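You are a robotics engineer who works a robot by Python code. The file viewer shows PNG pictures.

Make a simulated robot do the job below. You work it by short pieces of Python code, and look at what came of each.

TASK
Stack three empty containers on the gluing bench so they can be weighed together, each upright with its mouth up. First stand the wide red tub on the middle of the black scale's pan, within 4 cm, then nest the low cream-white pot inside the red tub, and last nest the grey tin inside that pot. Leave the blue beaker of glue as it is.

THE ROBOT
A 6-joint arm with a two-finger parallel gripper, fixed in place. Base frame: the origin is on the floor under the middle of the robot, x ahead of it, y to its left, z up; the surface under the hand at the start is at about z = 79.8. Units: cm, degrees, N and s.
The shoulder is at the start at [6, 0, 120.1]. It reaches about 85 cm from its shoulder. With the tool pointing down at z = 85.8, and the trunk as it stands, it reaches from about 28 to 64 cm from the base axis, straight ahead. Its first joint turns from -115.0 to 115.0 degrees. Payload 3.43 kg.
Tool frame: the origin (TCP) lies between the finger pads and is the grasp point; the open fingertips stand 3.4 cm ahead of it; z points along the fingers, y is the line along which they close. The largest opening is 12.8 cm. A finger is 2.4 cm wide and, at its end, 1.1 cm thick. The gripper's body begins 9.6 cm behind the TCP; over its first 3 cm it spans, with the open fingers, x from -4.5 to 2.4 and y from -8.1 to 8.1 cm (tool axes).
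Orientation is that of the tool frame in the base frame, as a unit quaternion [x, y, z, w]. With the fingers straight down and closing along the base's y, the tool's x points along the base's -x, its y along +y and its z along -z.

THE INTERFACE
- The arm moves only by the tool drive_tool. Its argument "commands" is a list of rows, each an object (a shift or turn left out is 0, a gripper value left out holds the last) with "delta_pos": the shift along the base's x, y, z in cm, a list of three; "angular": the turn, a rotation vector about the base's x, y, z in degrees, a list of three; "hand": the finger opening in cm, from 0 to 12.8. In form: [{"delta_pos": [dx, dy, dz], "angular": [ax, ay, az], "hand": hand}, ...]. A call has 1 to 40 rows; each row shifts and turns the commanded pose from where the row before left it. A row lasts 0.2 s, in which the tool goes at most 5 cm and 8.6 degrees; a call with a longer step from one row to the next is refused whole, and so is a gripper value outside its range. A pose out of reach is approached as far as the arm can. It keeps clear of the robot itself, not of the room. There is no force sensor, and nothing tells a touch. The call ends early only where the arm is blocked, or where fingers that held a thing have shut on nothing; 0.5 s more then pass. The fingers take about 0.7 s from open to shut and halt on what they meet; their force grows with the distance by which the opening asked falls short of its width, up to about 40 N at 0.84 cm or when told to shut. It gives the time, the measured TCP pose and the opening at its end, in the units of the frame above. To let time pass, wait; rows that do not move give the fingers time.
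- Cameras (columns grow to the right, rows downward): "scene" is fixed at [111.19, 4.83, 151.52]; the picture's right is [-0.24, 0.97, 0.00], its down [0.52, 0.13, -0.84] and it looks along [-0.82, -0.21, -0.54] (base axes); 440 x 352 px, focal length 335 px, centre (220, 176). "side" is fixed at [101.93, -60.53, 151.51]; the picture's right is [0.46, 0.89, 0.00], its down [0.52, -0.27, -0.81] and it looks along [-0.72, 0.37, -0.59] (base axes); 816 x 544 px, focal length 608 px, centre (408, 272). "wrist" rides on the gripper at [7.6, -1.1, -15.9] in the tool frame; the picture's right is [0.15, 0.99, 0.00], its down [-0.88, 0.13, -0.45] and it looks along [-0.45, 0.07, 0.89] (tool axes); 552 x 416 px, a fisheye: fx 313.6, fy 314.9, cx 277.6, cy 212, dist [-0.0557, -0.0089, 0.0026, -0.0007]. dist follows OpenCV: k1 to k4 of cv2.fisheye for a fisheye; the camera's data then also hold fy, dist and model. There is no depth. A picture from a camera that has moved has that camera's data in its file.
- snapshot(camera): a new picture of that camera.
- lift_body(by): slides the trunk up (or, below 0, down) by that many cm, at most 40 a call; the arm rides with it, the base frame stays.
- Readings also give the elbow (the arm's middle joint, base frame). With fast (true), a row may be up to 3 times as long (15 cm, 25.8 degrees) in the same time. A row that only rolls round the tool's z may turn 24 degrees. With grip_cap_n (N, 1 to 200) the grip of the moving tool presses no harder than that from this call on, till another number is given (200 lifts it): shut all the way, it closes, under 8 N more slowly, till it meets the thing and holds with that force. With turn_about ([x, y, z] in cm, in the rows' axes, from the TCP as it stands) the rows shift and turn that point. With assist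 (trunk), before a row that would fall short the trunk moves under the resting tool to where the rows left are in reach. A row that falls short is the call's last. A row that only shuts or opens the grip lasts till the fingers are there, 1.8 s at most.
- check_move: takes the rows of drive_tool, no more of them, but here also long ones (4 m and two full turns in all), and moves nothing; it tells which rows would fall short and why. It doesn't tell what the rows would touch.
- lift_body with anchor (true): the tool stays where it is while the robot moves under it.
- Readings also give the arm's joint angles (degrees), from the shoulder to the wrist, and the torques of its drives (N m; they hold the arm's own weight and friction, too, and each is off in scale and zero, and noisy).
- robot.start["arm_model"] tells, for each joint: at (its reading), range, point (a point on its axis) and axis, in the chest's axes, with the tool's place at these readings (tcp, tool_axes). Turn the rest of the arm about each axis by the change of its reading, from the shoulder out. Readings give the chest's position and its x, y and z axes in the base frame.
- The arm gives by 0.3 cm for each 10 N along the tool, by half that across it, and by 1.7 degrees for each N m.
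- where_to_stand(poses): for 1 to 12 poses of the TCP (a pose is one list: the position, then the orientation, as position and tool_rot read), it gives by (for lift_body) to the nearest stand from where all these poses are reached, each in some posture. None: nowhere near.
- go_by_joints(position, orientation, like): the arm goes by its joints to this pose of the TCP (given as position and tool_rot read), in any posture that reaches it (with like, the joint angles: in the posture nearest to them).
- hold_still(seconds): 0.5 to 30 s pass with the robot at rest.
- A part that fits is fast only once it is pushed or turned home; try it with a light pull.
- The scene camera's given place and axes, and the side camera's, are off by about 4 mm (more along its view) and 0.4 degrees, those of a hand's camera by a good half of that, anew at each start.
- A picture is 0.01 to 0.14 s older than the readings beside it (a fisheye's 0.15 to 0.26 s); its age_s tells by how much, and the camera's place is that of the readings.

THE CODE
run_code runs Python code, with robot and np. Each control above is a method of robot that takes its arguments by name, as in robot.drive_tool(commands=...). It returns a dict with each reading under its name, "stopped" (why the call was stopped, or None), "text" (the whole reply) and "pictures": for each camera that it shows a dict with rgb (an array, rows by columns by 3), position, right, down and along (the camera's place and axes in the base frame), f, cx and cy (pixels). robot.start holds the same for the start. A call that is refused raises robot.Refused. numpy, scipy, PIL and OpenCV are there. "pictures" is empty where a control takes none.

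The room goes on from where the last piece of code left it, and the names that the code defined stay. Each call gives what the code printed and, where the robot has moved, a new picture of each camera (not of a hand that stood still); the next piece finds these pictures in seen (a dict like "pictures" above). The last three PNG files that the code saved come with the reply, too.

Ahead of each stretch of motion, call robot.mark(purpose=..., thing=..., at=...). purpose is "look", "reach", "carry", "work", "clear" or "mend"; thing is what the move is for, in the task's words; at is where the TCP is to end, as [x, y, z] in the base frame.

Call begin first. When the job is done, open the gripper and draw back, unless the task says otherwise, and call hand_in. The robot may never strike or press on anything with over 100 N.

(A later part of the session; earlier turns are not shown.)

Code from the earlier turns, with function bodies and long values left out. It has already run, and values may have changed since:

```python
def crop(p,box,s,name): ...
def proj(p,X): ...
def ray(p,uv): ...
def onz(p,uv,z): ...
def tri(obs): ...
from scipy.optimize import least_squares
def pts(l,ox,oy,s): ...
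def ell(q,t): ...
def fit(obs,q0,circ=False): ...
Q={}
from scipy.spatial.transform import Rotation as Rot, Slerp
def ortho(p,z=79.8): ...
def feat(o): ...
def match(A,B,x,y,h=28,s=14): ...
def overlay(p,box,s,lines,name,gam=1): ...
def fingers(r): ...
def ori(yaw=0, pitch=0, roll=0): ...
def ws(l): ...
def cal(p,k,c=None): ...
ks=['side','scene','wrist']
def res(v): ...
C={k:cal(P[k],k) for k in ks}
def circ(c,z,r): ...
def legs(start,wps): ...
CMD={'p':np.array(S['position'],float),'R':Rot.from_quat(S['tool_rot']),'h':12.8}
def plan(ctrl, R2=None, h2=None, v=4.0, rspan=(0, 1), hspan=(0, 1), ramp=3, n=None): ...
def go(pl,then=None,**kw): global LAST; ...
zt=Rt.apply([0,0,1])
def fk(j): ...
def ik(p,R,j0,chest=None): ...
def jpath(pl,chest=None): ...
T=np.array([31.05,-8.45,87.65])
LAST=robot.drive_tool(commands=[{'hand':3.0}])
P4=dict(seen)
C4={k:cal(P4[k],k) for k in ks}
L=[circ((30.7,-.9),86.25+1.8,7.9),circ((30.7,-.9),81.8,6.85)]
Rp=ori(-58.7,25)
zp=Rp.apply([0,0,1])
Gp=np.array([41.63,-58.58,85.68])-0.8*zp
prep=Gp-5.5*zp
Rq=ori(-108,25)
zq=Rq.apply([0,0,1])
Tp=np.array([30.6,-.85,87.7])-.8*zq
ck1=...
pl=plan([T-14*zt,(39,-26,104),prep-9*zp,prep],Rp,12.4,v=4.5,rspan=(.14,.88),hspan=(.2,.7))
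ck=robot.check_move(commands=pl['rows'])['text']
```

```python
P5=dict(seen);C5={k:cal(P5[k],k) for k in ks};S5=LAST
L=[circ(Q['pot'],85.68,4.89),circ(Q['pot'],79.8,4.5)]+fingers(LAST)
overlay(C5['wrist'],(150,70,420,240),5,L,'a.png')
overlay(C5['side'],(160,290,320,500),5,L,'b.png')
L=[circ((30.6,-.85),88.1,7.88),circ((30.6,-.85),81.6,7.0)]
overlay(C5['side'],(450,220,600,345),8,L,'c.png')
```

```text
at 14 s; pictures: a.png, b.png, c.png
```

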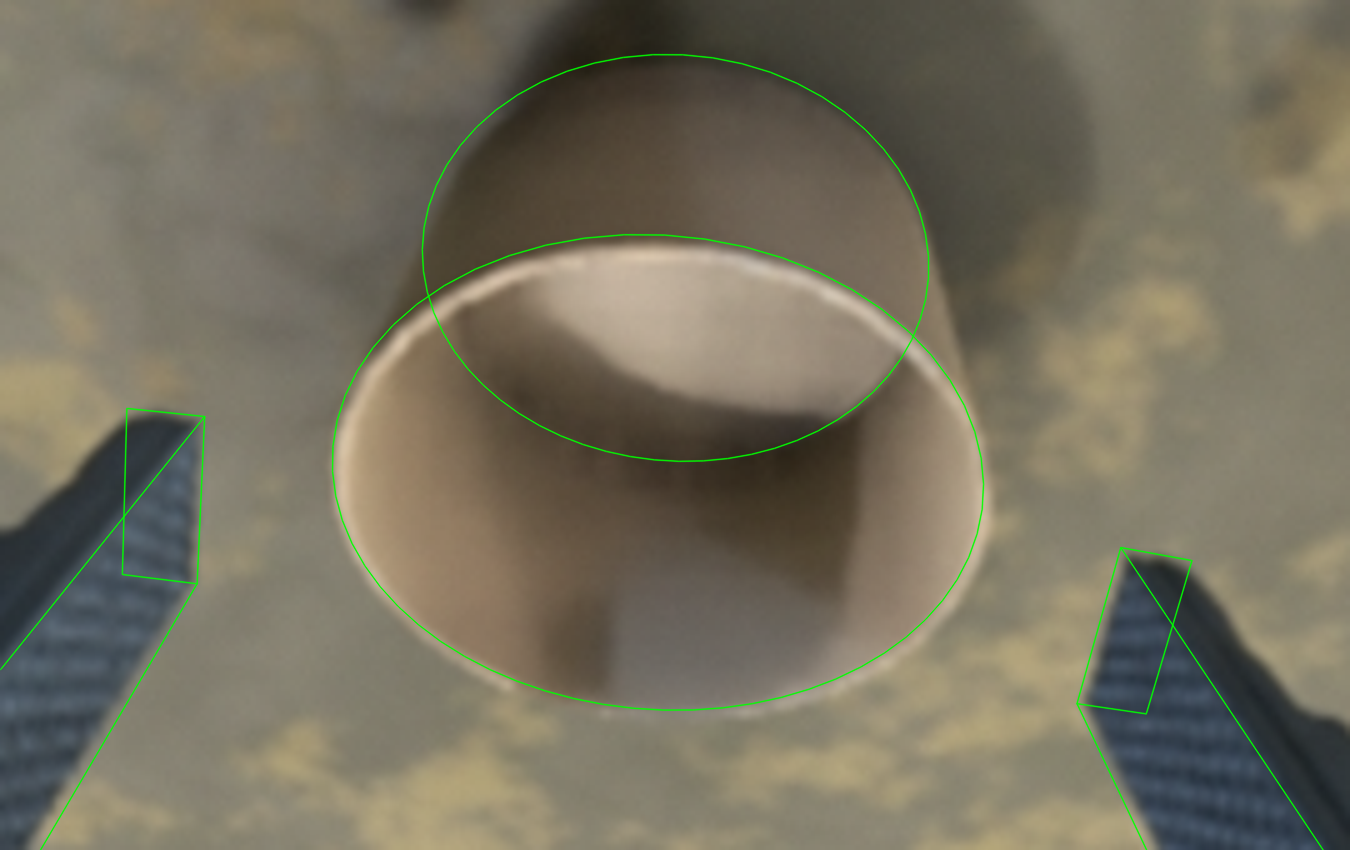

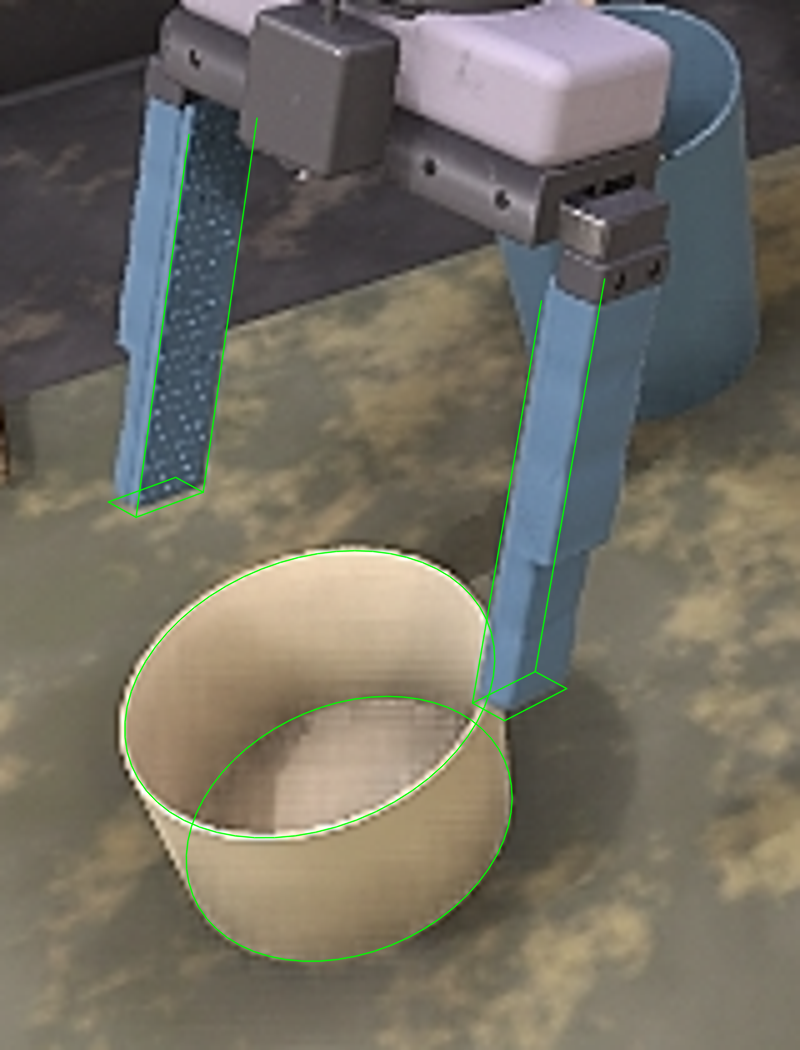

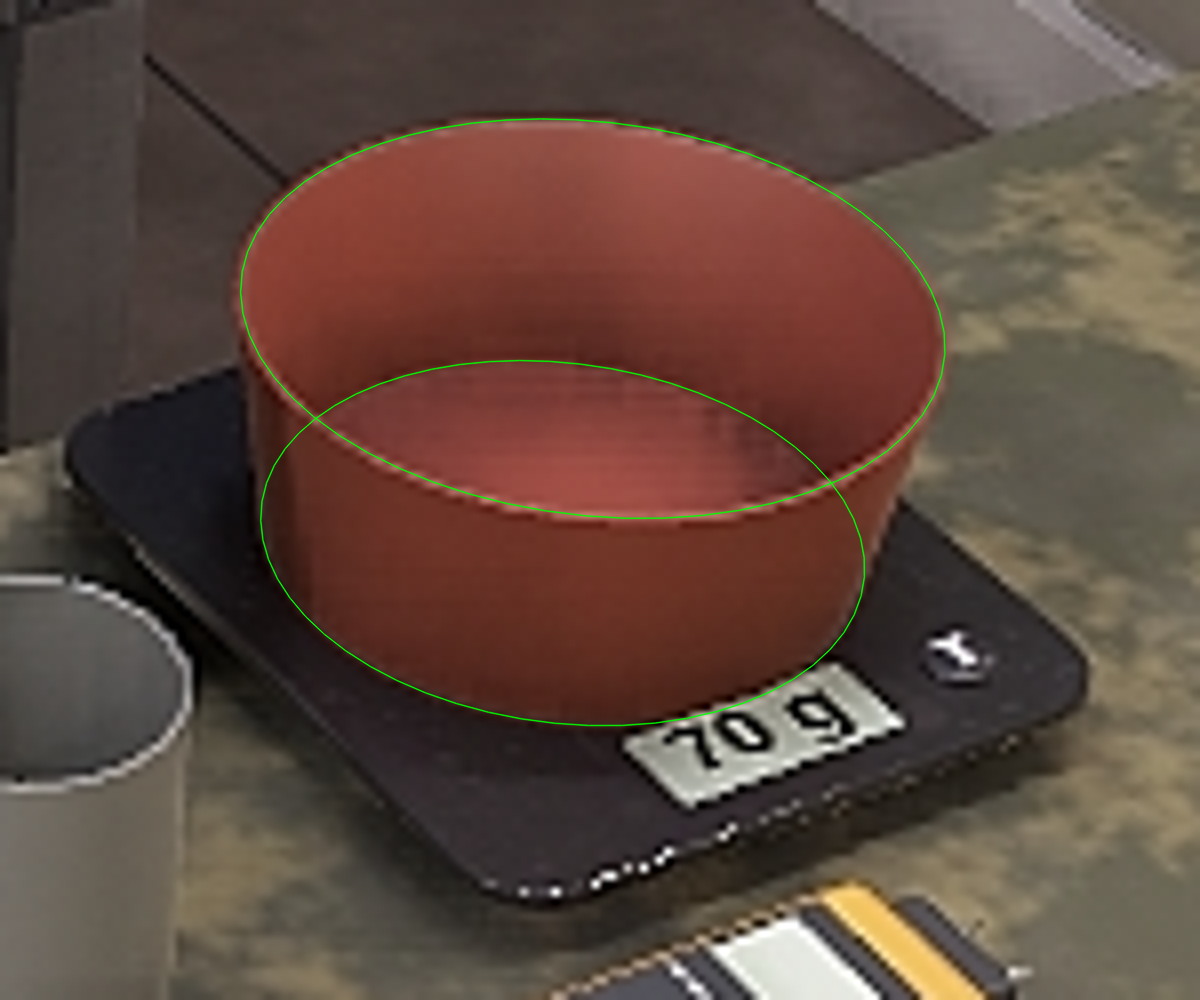

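```python
Gp2=Gp+[0.2,-0.22,0.1]
pl=plan([Gp2],None,11.6,v=2.0,ramp=2)
ck=robot.check_move(commands=pl['rows'])['text'];print(ck)
if ck.startswith('every'):
    robot.mark(purpose='reach',thing='low cream-white pot',at=[float(a) for a in Gp2]);go(pl,then=0,grip_cap_n=16)
def snap():
    Pn={k:robot.snapshot(camera=k)['pictures'][k] for k in ks};return {k:cal(Pn[k],k) for k in ks}
C6=snap();S6=LAST
L=[circ((41.75,-58.68),85.68,4.89),circ((41.75,-58.68),79.8,4.5)]+fingers(LAST)
overlay(C6['wrist'],(150,70,420,290),5,L,'a.png')
overlay(C6['side'],(160,290,320,500),5,L,'b.png')
```

```text
every row is in reach
None clock: 16.2
position: [41.63, -58.46, 86.41]
tool_rot: [0.478, 0.851, -0.105, 0.187]
gripper_width: 9.81
joint angles: [58.5, 81.4, 0.0, 38.0, -0.3, 35.7, 0.3]
joint torques: [-0.03, -18.67, 0.7, -5.32, -0.02, -0.65, 0.05]
elbow: [21.41, -25.55, 121.23]
joints allow a turn about the tool's z of: [170.0, -170.0]
trunk travel left (down, up): [-88.1, 10.9]
chest position: [0.07, -0.01, 120.04]
chest axes: [[1.0, 0.0, 0.0], [0.0, 1.0, 0.0], [0.0, 0.0, 1.0]]
cmd [ 41.65 -58.51  86.51] err [-0.02  0.05 -0.1 ] [0.19 0.11 0.06]
at 16 s; pictures: scene, wrist, side, a.png, b.png
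```

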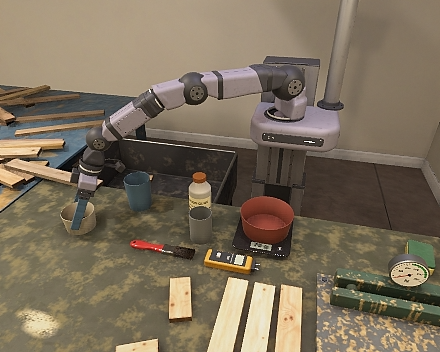

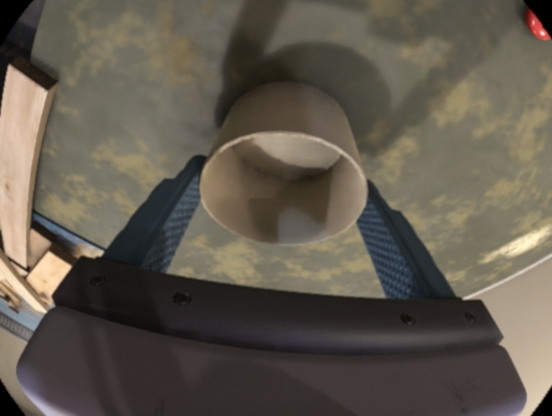

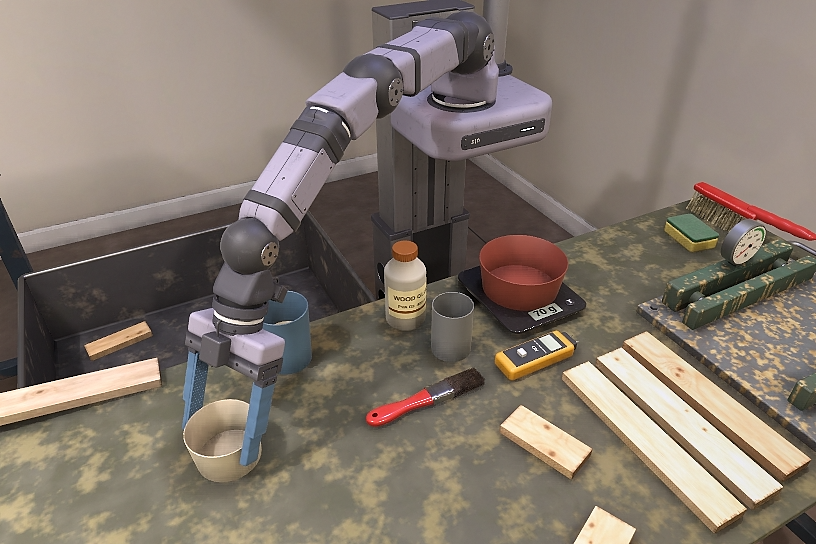

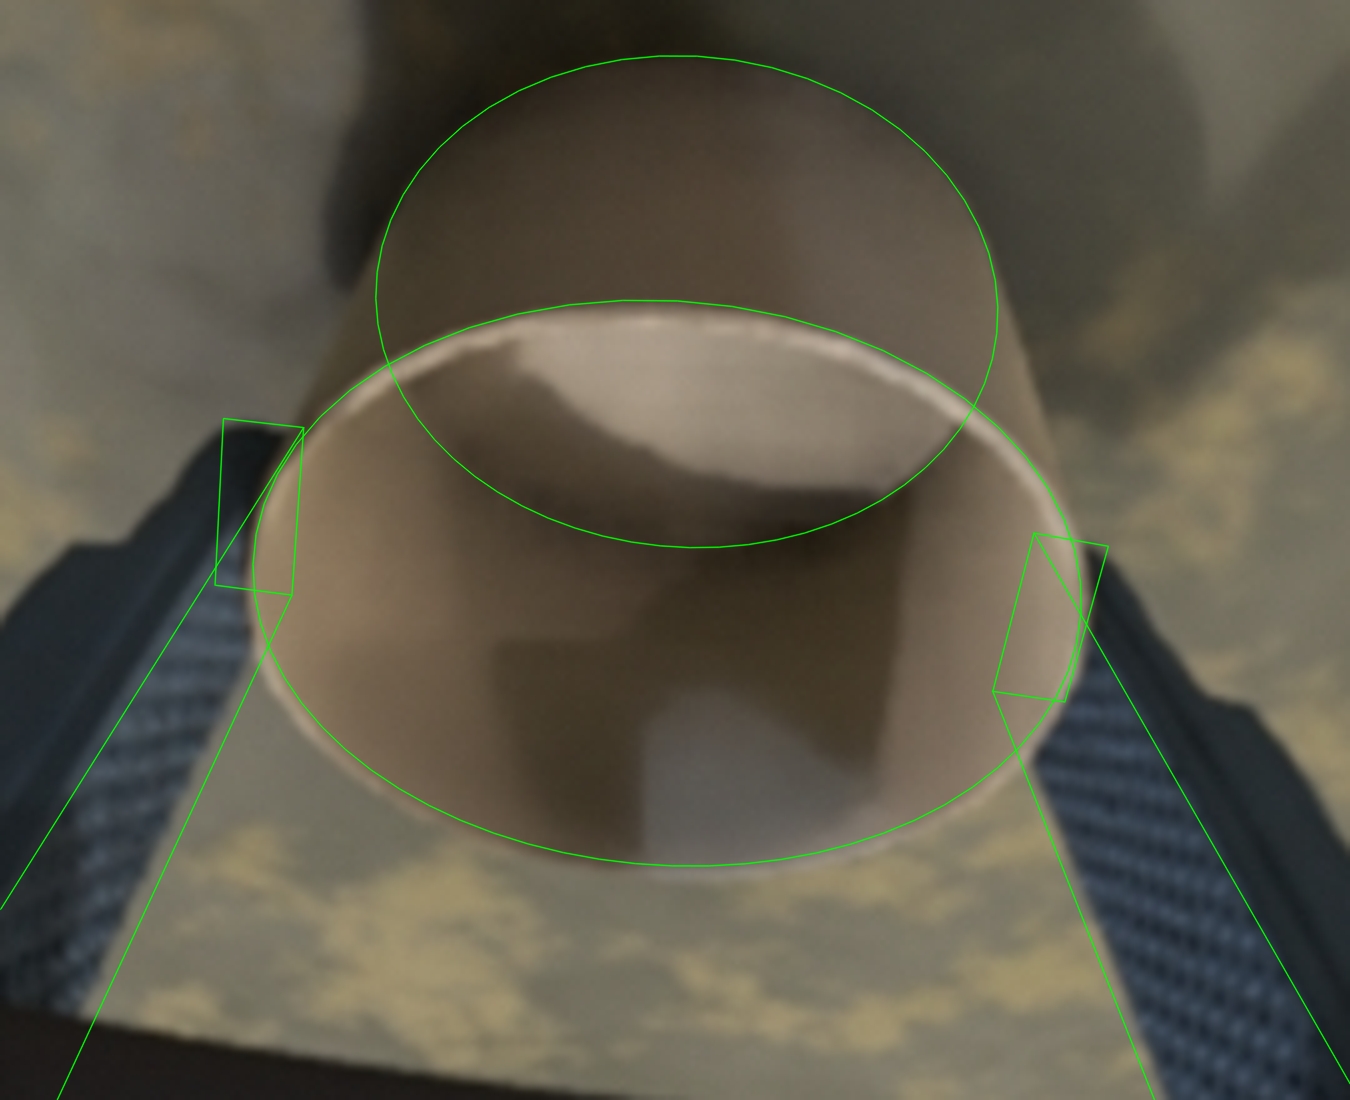

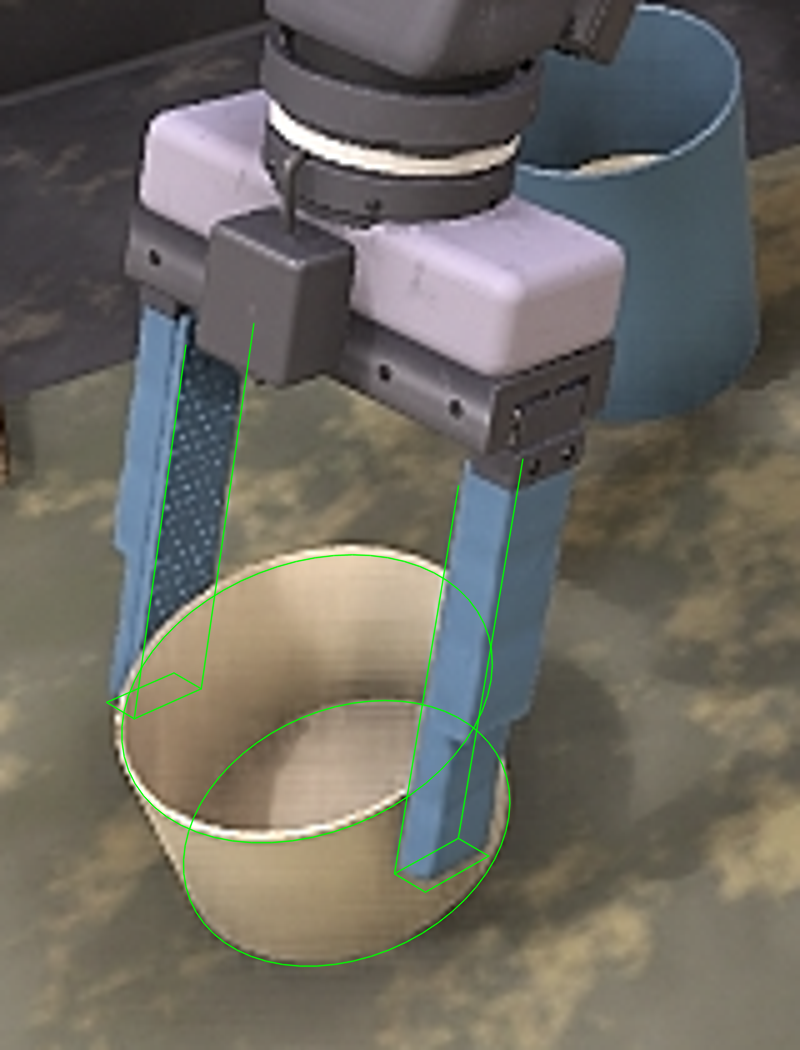

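```python
Tp=np.array([30.69,-.57,88.45])
Rf=lambda f: ori(-58.7+(-108+58.7)*f,25)
pl=plan([Gp2+[0,0.5,12.5],(44,-24,100.5),Tp+[0,0,12.5],Tp+[0,0,4.5]],Rf,v=3.8,rspan=(.05,.8))
jpath(pl);ck=robot.check_move(commands=pl['rows']+[{'delta_pos':[0,0,-4.7]}])['text'];print(ck)
if ck.startswith('every'):
    robot.mark(purpose='carry',thing='low cream-white pot',at=[float(a) for a in Tp]);go(pl)
    C7=snap()
    def held(X,a,b):
        return (Rot.from_quat(b['tool_rot'])*Rot.from_quat(a['tool_rot']).inv()).apply(X-np.array(a['position']))+b['position']
    POT=[circ((41.78,-58.72),85.75,4.89),circ((41.78,-58.72),79.8,4.5)]
    L=[held(x,S6,LAST) for x in POT]+[circ((30.6,-.85),88.1,7.88)]
    overlay(C7['wrist'],(130,50,440,290),4,L,'a.png')
    overlay(C7['side'],(450,180,600,345),7,L,'b.png')
    overlay(C7['scene'],(220,160,320,265),10,L,'c.png')
```

```text
[ 41.66 -58.45  87.45] [59. 79. -0. 41. -0. 35.  0.] 0.0
[ 41.67 -58.16  89.32] [58. 75.  0. 45. -0. 35.  0.] 0.0
[ 41.73 -57.24  92.  ] [58. 69.  0. 51. -2. 34.  5.] 0.0
[ 41.87 -55.05  95.06] [56. 61. -0. 61. -7. 33. 13.] 0.0
[ 42.07 -52.    97.26] [ 53.  54.   0.  71. -12.  31.  24.] 0.0
[ 42.31 -48.49  98.64] [ 50.  48.  -0.  80. -18.  30.  35.] 0.0
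[ 42.57 -44.8   99.41] [ 46.  43.   0.  87. -24.  29.  48.] 0.0
[ 42.82 -41.04  99.75] [ 42.  40.  -0.  93. -30.  30.  60.] 0.0
[ 42.99 -37.26  99.91] [ 37.  37.  -0.  99. -35.  31.  72.] 0.0
[ 42.95 -33.48 100.07] [ 33.  34.  -0. 103. -38.  33.  83.] 0.0
[ 42.69 -29.71 100.21] [ 28.  31.   0. 107. -40.  35.  93.] 0.0
[ 42.16 -25.97 100.35] [ 23.  29.   0. 111. -41.  37. 101.] 0.0
[ 41.36 -22.27 100.47] [ 18.  27.  -0. 115. -40.  40. 109.] 0.0
[ 40.25 -18.66 100.57] [ 13.  25.  -0. 118. -39.  42. 117.] 0.0
[ 38.82 -15.16 100.66] [  8.  23.   0. 121. -37.  44. 123.] 0.0
[ 37.07 -11.8  100.73] [  3.  21.  -0. 125. -35.  46. 130.] 0.0
[ 35.21  -8.52 100.55] [ -3.  19.   0. 128. -33.  47. 136.] 0.0
[33.38 -5.3  99.8 ] [ -9.  19.  -0. 131. -31.  46. 142.] 0.0
[31.74 -2.43 98.01] [-15.  21.  -0. 134. -31.  44. 149.] 0.0
[30.94 -1.   95.73] [-18.  25.  -0. 135. -32.  41. 154.] 0.0
[30.71 -0.61 93.89] [-19.  28.  -0. 134. -34.  38. 157.] 0.0
[30.69 -0.57 92.95] [-19.  30.  -0. 134. -35.  36. 159.] 0.0
every row is in reach
stopped in row 7: the held thing left the tool; the commanded pose is now the measured one clock: 18.1
position: [42.51, -46.26, 98.94]
tool_rot: [0.58, 0.785, -0.129, 0.176]
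gripper_width: 8.28
joint angles: [47.2, 45.4, 0.0, 84.4, -22.3, 29.1, 43.3]
joint torques: [0.53, -15.03, 0.76, -5.25, -0.14, -0.42, 0.0]
elbow: [21.97, -17.35, 138.45]
joints allow a turn about the tool's z of: [130.0, -210.0]
trunk travel left (down, up): [-88.1, 10.9]
chest position: [0.07, -0.06, 120.04]
chest axes: [[1.0, 0.0, 0.0], [0.0, 1.0, 0.0004], [0.0, -0.0004, 1.0]]
stopped in row 7: the held thing left the tool; the commanded pose is now the measured one
cmd [30.69 -0.57 92.95] err [ 11.82 -45.69   5.99] [-0.21 -0.09 35.1 ]
at 19 s; pictures: scene, wrist, side, a.png, b.png, c.png
```

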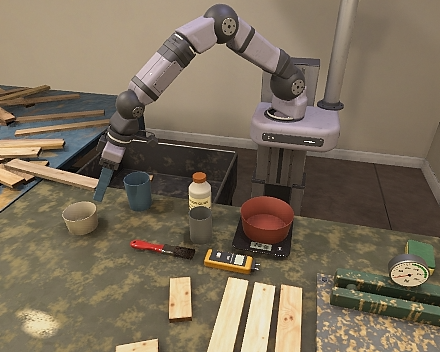

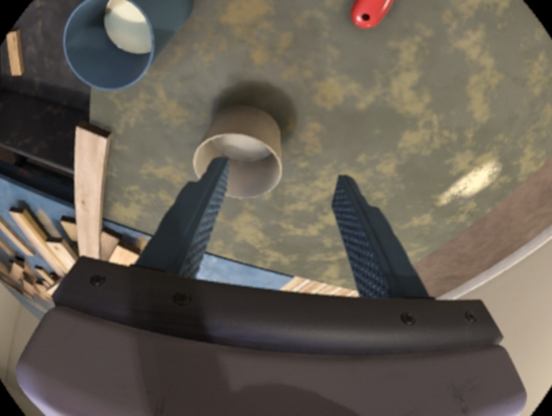

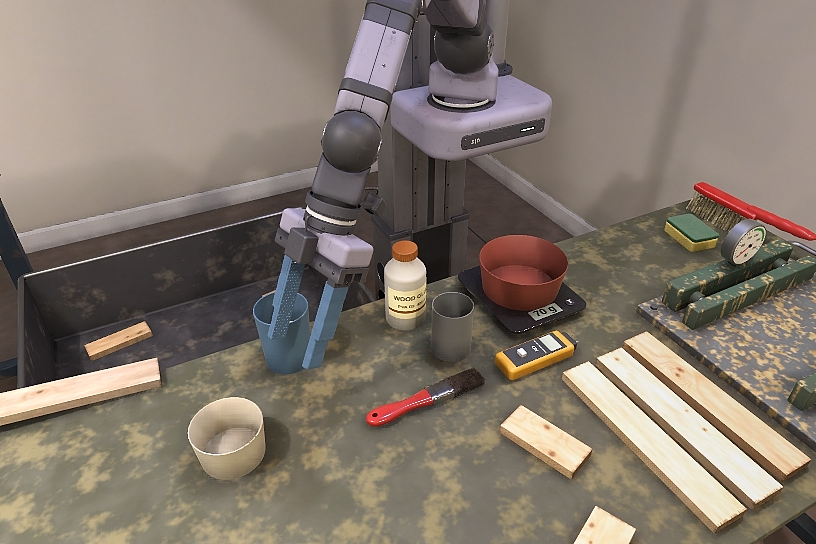

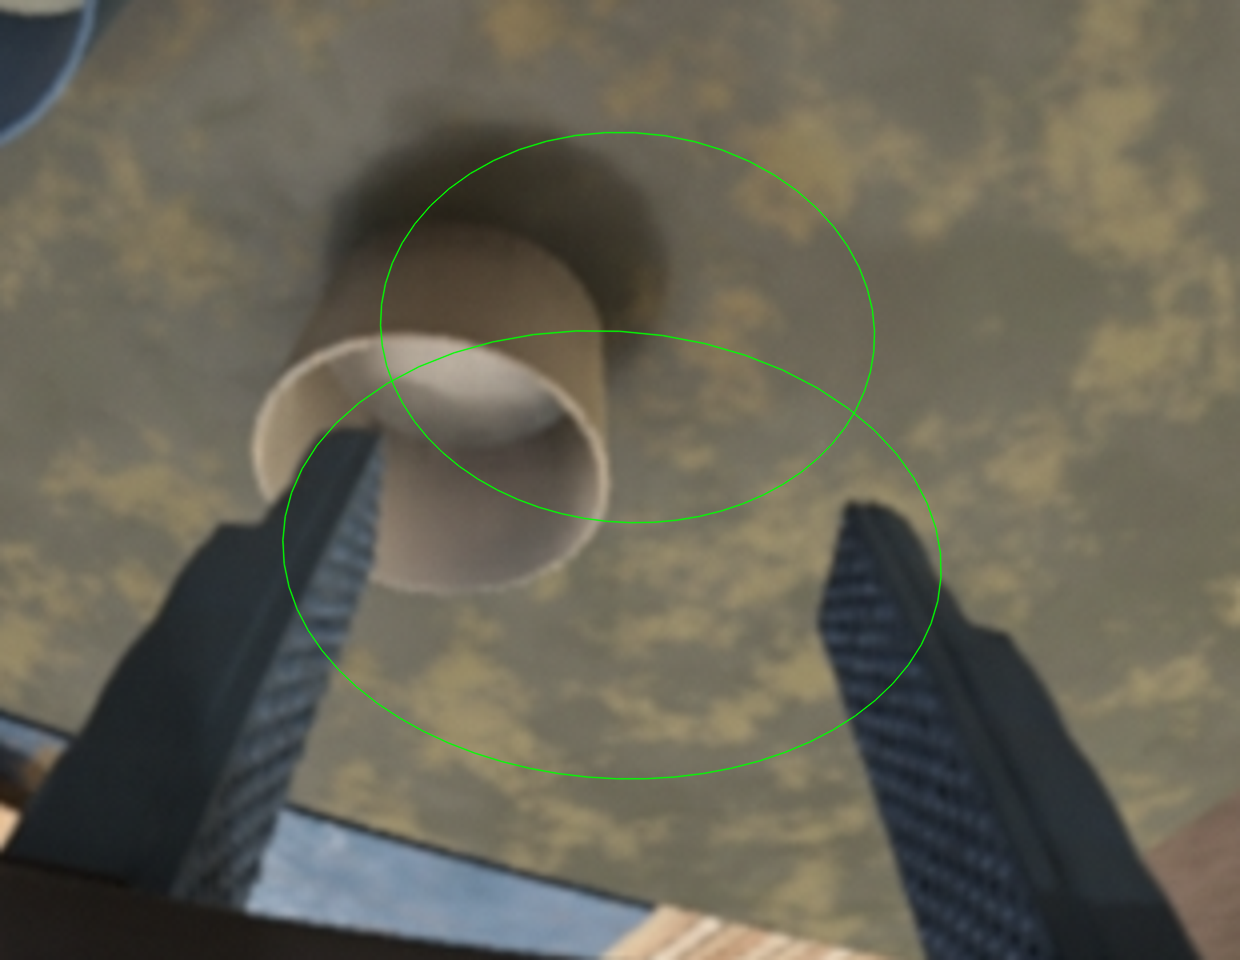

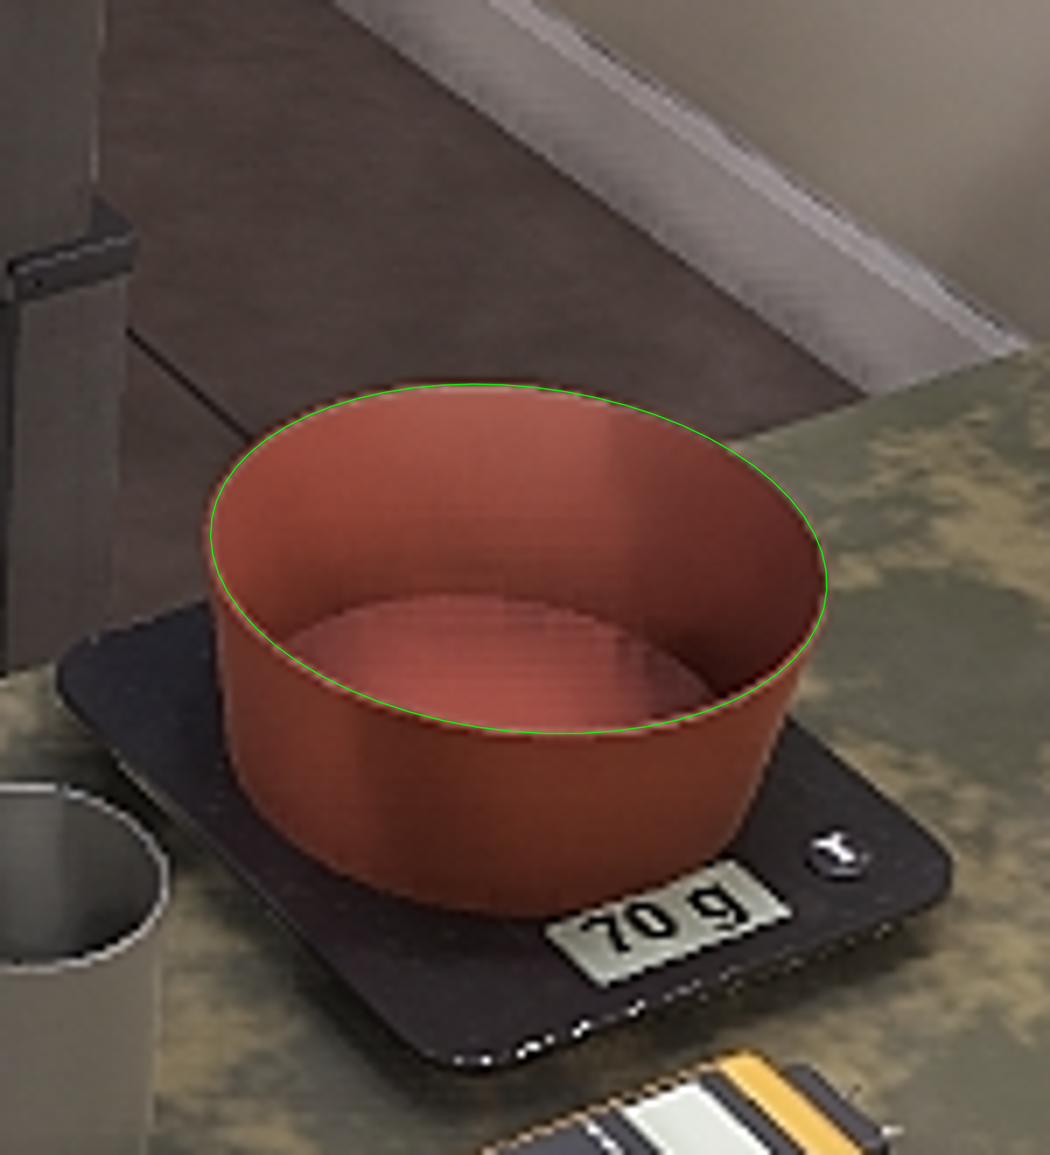

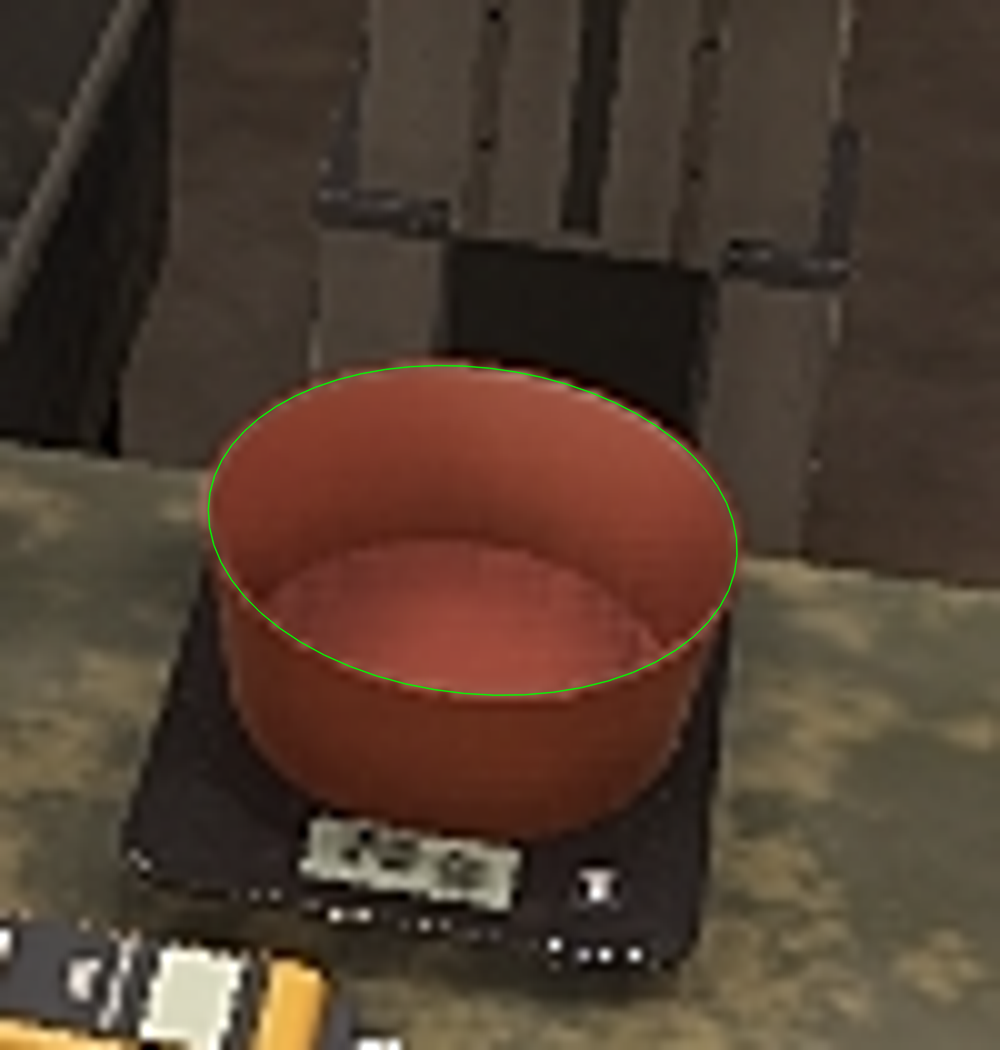

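```python
CMD.update(p=np.array(LAST['position'],float),R=Rot.from_quat(LAST['tool_rot']),h=LAST['gripper_width'])
from scipy.ndimage import map_coordinates,gaussian_filter
def ridge(p,c,z,r,w=0.6,skip=None):
    g=gaussian_filter(p['rgb'].astype(float).mean(2),.5);g=g-gaussian_filter(g,1.8);out=[]
    for t in np.linspace(0,2*np.pi,48,endpoint=False):
        rr=np.linspace(r-w,r+w,61);uv=proj(p,np.stack([c[0]+rr*np.cos(t),c[1]+rr*np.sin(t),z+0*rr],1))
        v=map_coordinates(g,[uv[:,1]-.5,uv[:,0]-.5],order=3);out.append(uv[v.argmax()])
    return np.array(out)
def fitc(p,uv,z,c,r):
    X=np.array([onz(p,w,z)[:2] for w in uv]);o=least_squares(lambda q:np.linalg.norm(X-q[:2],axis=1)-q[2],[*c[:2],r],loss='cauchy',f_scale=.05);return o.x
for nm,CC,c0 in(('before',C5,(41.7,-58.6)),('now',C7,(41.5,-58.0))):
    for k in ks: print(nm,k,fitc(CC[k],ridge(CC[k],c0,85.72,4.89),85.72,c0,4.89))
pc=np.array([41.5,-58.0]);az=np.degrees(np.arctan2(pc[1],pc[0]-6.07));er=np.array([np.cos(np.radians(az)),np.sin(np.radians(az)),0]);print(az)
for lean in(8,9,10,11,12):
    Rn=ori(az+90,0,-lean);zn=Rn.apply([0,0,1]);Gn=np.r_[pc,85.72]-4.95*er+0.2*zn
    print(lean,zn,Gn,np.round(ik(Gn,Rn,[59,80,0,38,0,50,-90])[0]),robot.check_move(commands=legs(LAST,[(Gn-5.5*zn,Rn),(Gn,Rn),(Gn+[0,0,4],Rn)]))['text'])
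for yaw in(0,-20,-40):
    Rn=ori(yaw,0,-4);a=np.radians(yaw+90);print(yaw,np.round(ik(np.array([30.6+4.9*np.cos(a),-.85+4.9*np.sin(a),87.6]),Rn,[0,35,0,135,0,12,0])[0]))
```

```text
before side [ 41.66 -58.62   4.87]
before scene [ 41.81 -58.67   4.86]
before wrist [ 41.84 -58.69   4.84]
now side [ 41.47 -58.06   4.87]
now scene [ 41.62 -58.06   4.82]
now wrist [ 41.7  -57.93   4.87]
-58.5808246975007
8 [ 0.07 -0.12 -0.99] [ 38.93 -53.8   85.52] [ 59.  89.   0.  21.  -0.  62. -90.] every row is in reach
9 [ 0.08 -0.13 -0.99] [ 38.94 -53.8   85.52] [ 59.  85.  -0.  29.  -0.  57. -90.] every row is in reach
10 [ 0.09 -0.15 -0.98] [ 38.94 -53.81  85.52] [ 59.  82.  -0.  34.  -0.  54. -90.] every row is in reach
11 [ 0.1  -0.16 -0.98] [ 38.94 -53.81  85.52] [ 59.  81.  -0.  38.  -0.  51. -90.] every row is in reach
12 [ 0.11 -0.18 -0.98] [ 38.94 -53.81  85.52] [ 59.  79.   0.  41.  -0.  48. -90.] every row is in reach
0 [-13.  34.  -0. 142. -38.   6.  52.]
-20 [-12.  35.  -0. 137. -20.  10.  51.]
-40 [ -8.  36.   0. 134. -12.  13.  60.]
at 22 s; pictures: scene, wrist, side
```

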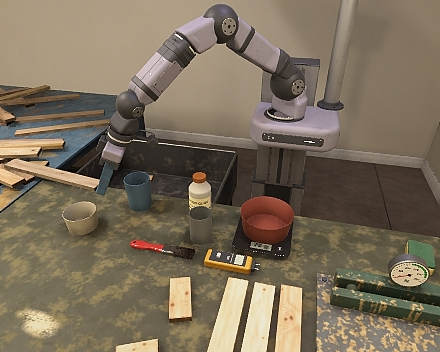

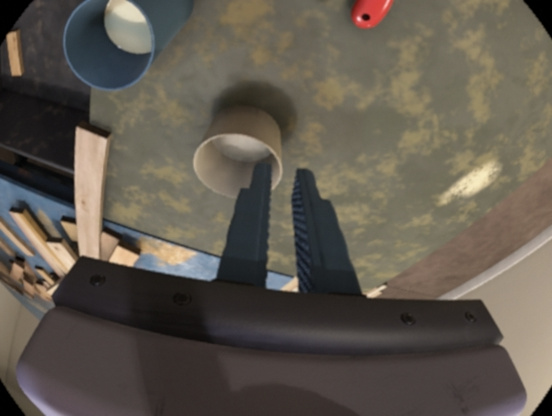

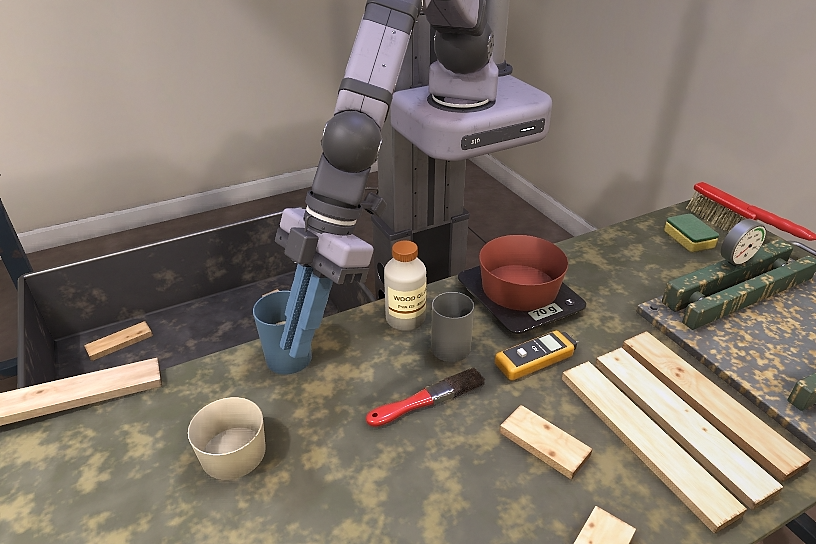

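```python
pc=np.array([41.65,-58.05]);lean=9.5
Rn=ori(az+90,0,-lean);zn=Rn.apply([0,0,1]);Gn=np.r_[pc,85.72]-5.0*er+0.2*zn
pre=Gn-5.5*zn
CMD['h']=3.0
pl=plan([pre-4*zn,pre],Rn,3.0,v=3,ramp=1)
jpath(pl);ck=robot.check_move(commands=pl['rows'])['text'];print(ck)
if ck.startswith('every'):
    robot.mark(purpose='mend',thing='low cream-white pot',at=[float(a) for a in Gn]);go(pl,grip_cap_n=200)
    C8=snap()
    print(fitc(C8['wrist'],ridge(C8['wrist'],pc,85.72,4.87),85.72,pc,4.87))
    L=[circ(pc,85.72,4.87),circ(pc,79.8,4.5)]+fingers(LAST)
    overlay(C8['wrist'],(130,50,400,290),4,L,'a.png')
    overlay(C8['side'],(160,290,320,500),5,L,'b.png')
```

```text
[ 42.29 -46.58  98.73] [ 48.  46.   0.  84. -20.  28.  37.] 0.0
[ 41.85 -47.23  98.29] [ 50.  46.   0.  83. -16.  28.  24.] 0.0
[ 41.42 -47.86  97.83] [ 51.  48.   0.  82. -12.  29.  11.] 0.0
[ 41.01 -48.49  97.35] [53. 49. -0. 80. -8. 30. -2.] 0.0
[ 40.6  -49.11  96.84] [ 54.  50.  -0.  78.  -5.  31. -14.] 0.0
[ 40.22 -49.72  96.31] [ 55.  52.  -0.  75.  -2.  33. -25.] 0.0
[ 39.85 -50.3   95.74] [ 56.  54.  -0.  72.  -0.  35. -36.] 0.0
[ 39.51 -50.87  95.14] [ 57.  56.   0.  69.   1.  38. -45.] 0.0
[ 39.2  -51.4   94.49] [ 58.  59.  -0.  65.   2.  41. -55.] 0.0
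[ 38.94 -51.9   93.8 ] [ 58.  61.   0.  61.   2.  44. -63.] 0.0
[ 38.73 -52.34  93.05] [ 58.  64.  -0.  57.   2.  47. -71.] 0.0
[ 38.6  -52.7   92.24] [ 59.  67.   0.  52.   1.  50. -79.] 0.0
[ 38.56 -52.96  91.39] [ 59.  70.   0.  47.   0.  53. -86.] 0.0
[ 38.59 -53.04  90.95] [ 58.  72.   0.  45.  -0.  54. -90.] 0.0
every row is in reach
None clock: 25.1
position: [38.61, -53.09, 90.86]
tool_rot: [-0.273, 0.959, -0.079, 0.022]
gripper_width: 3.01
joint angles: [58.4, 72.5, 0.0, 43.3, -0.1, 54.8, -90.1]
joint torques: [-0.12, -18.8, 0.49, -5.55, -0.09, -0.34, 0.08]
elbow: [21.37, -24.83, 125.85]
joints allow a turn about the tool's z of: [260.0, -80.0]
trunk travel left (down, up): [-88.1, 10.9]
chest position: [0.08, -0.02, 120.04]
chest axes: [[1.0, 0.0, -0.0001], [0.0, 1.0, 0.0001], [0.0001, -0.0001, 1.0]]
cmd [ 38.59 -53.04  90.95] err [ 0.02 -0.05 -0.09] [0.05 0.1  0.36]
[ 41.75 -58.48   4.85]
at 25 s; pictures: scene, wrist, side, a.png, b.png
```

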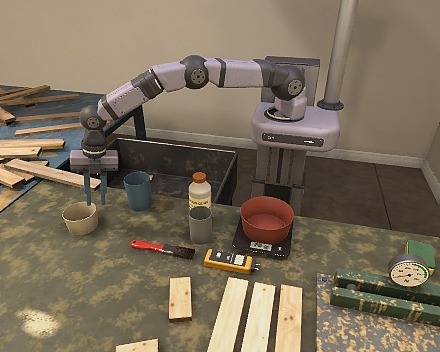

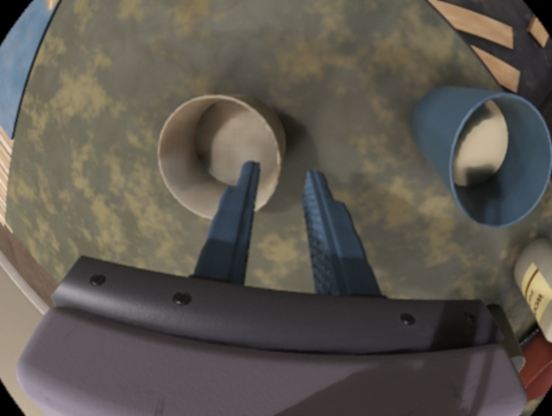

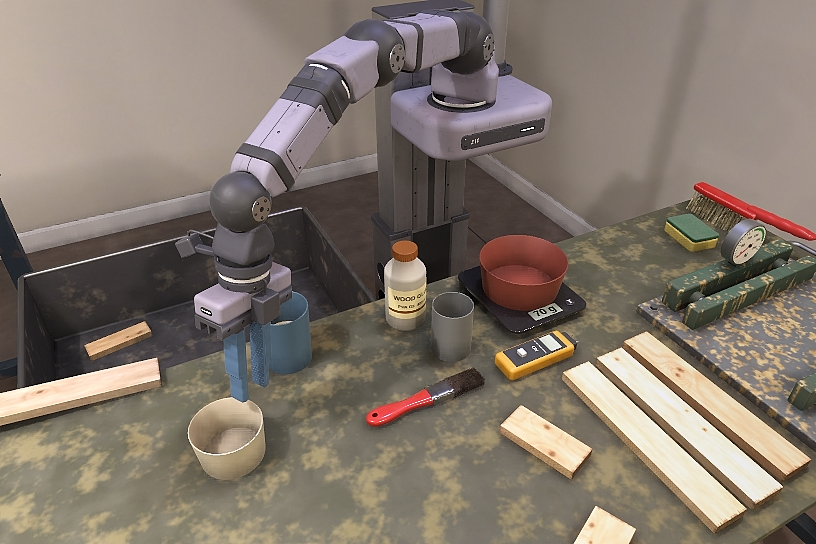

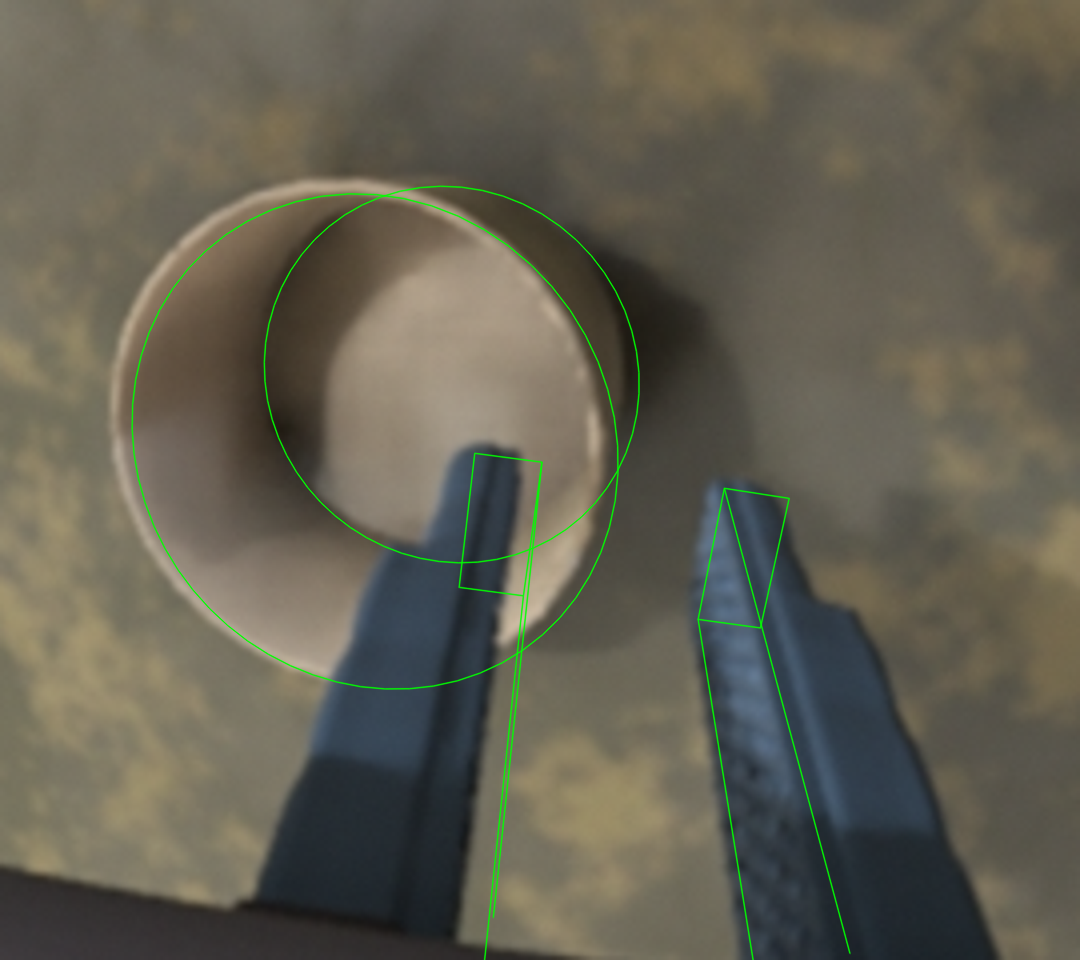

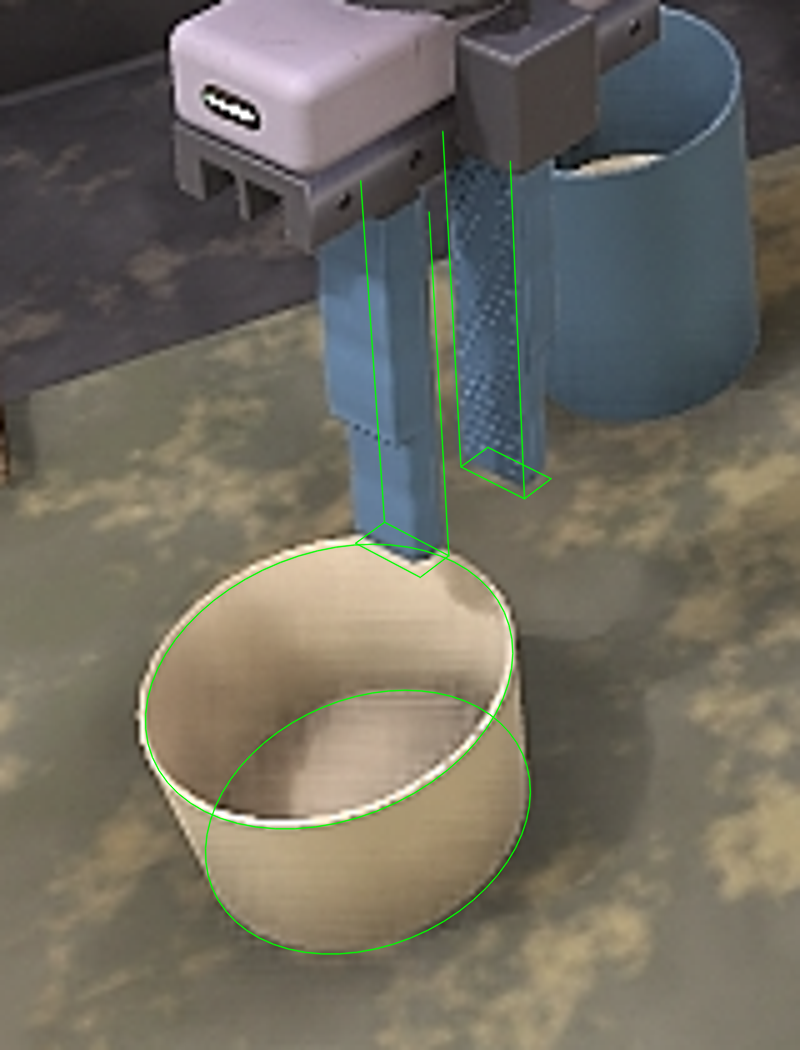

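```python
Gn=Gn+[-0.03,-0.05,0]
pl=plan([Gn],v=1.8,ramp=2)
ck=robot.check_move(commands=pl['rows'])['text'];print(ck)
if ck.startswith('every'):
    robot.mark(purpose='mend',thing='low cream-white pot',at=[float(a) for a in Gn]);go(pl,then=0)
    C9=snap();S9=LAST
    L=[circ(pc,85.72,4.87),circ(pc,79.8,4.5)]
    overlay(C9['wrist'],(100,50,370,290),4,L,'a.png')
    overlay(C9['side'],(160,340,320,500),7,L,'b.png')
    overlay(C9['scene'],(45,170,125,250),12,L,'c.png')
```

```text
every row is in reach
None clock: 27.2
position: [39.0, -53.91, 85.61]
tool_rot: [-0.272, 0.959, -0.079, 0.022]
gripper_width: 0.44
joint angles: [58.4, 84.8, 0.0, 28.8, -0.1, 56.9, -90.0]
joint torques: [0.35, -18.73, 0.85, -5.81, 0.0, -0.24, 0.01]
elbow: [21.5, -25.66, 119.41]
joints allow a turn about the tool's z of: [260.0, -80.0]
trunk travel left (down, up): [-88.1, 10.9]
chest position: [0.07, -0.01, 120.04]
chest axes: [[1.0, 0.0, 0.0], [0.0, 1.0, 0.0], [0.0, 0.0, 1.0]]
cmd [ 39.03 -53.86  85.52] err [-0.03 -0.05  0.09] [0.06 0.09 0.25]
at 27 s; pictures: scene, wrist, side, a.png, b.png, c.png
```

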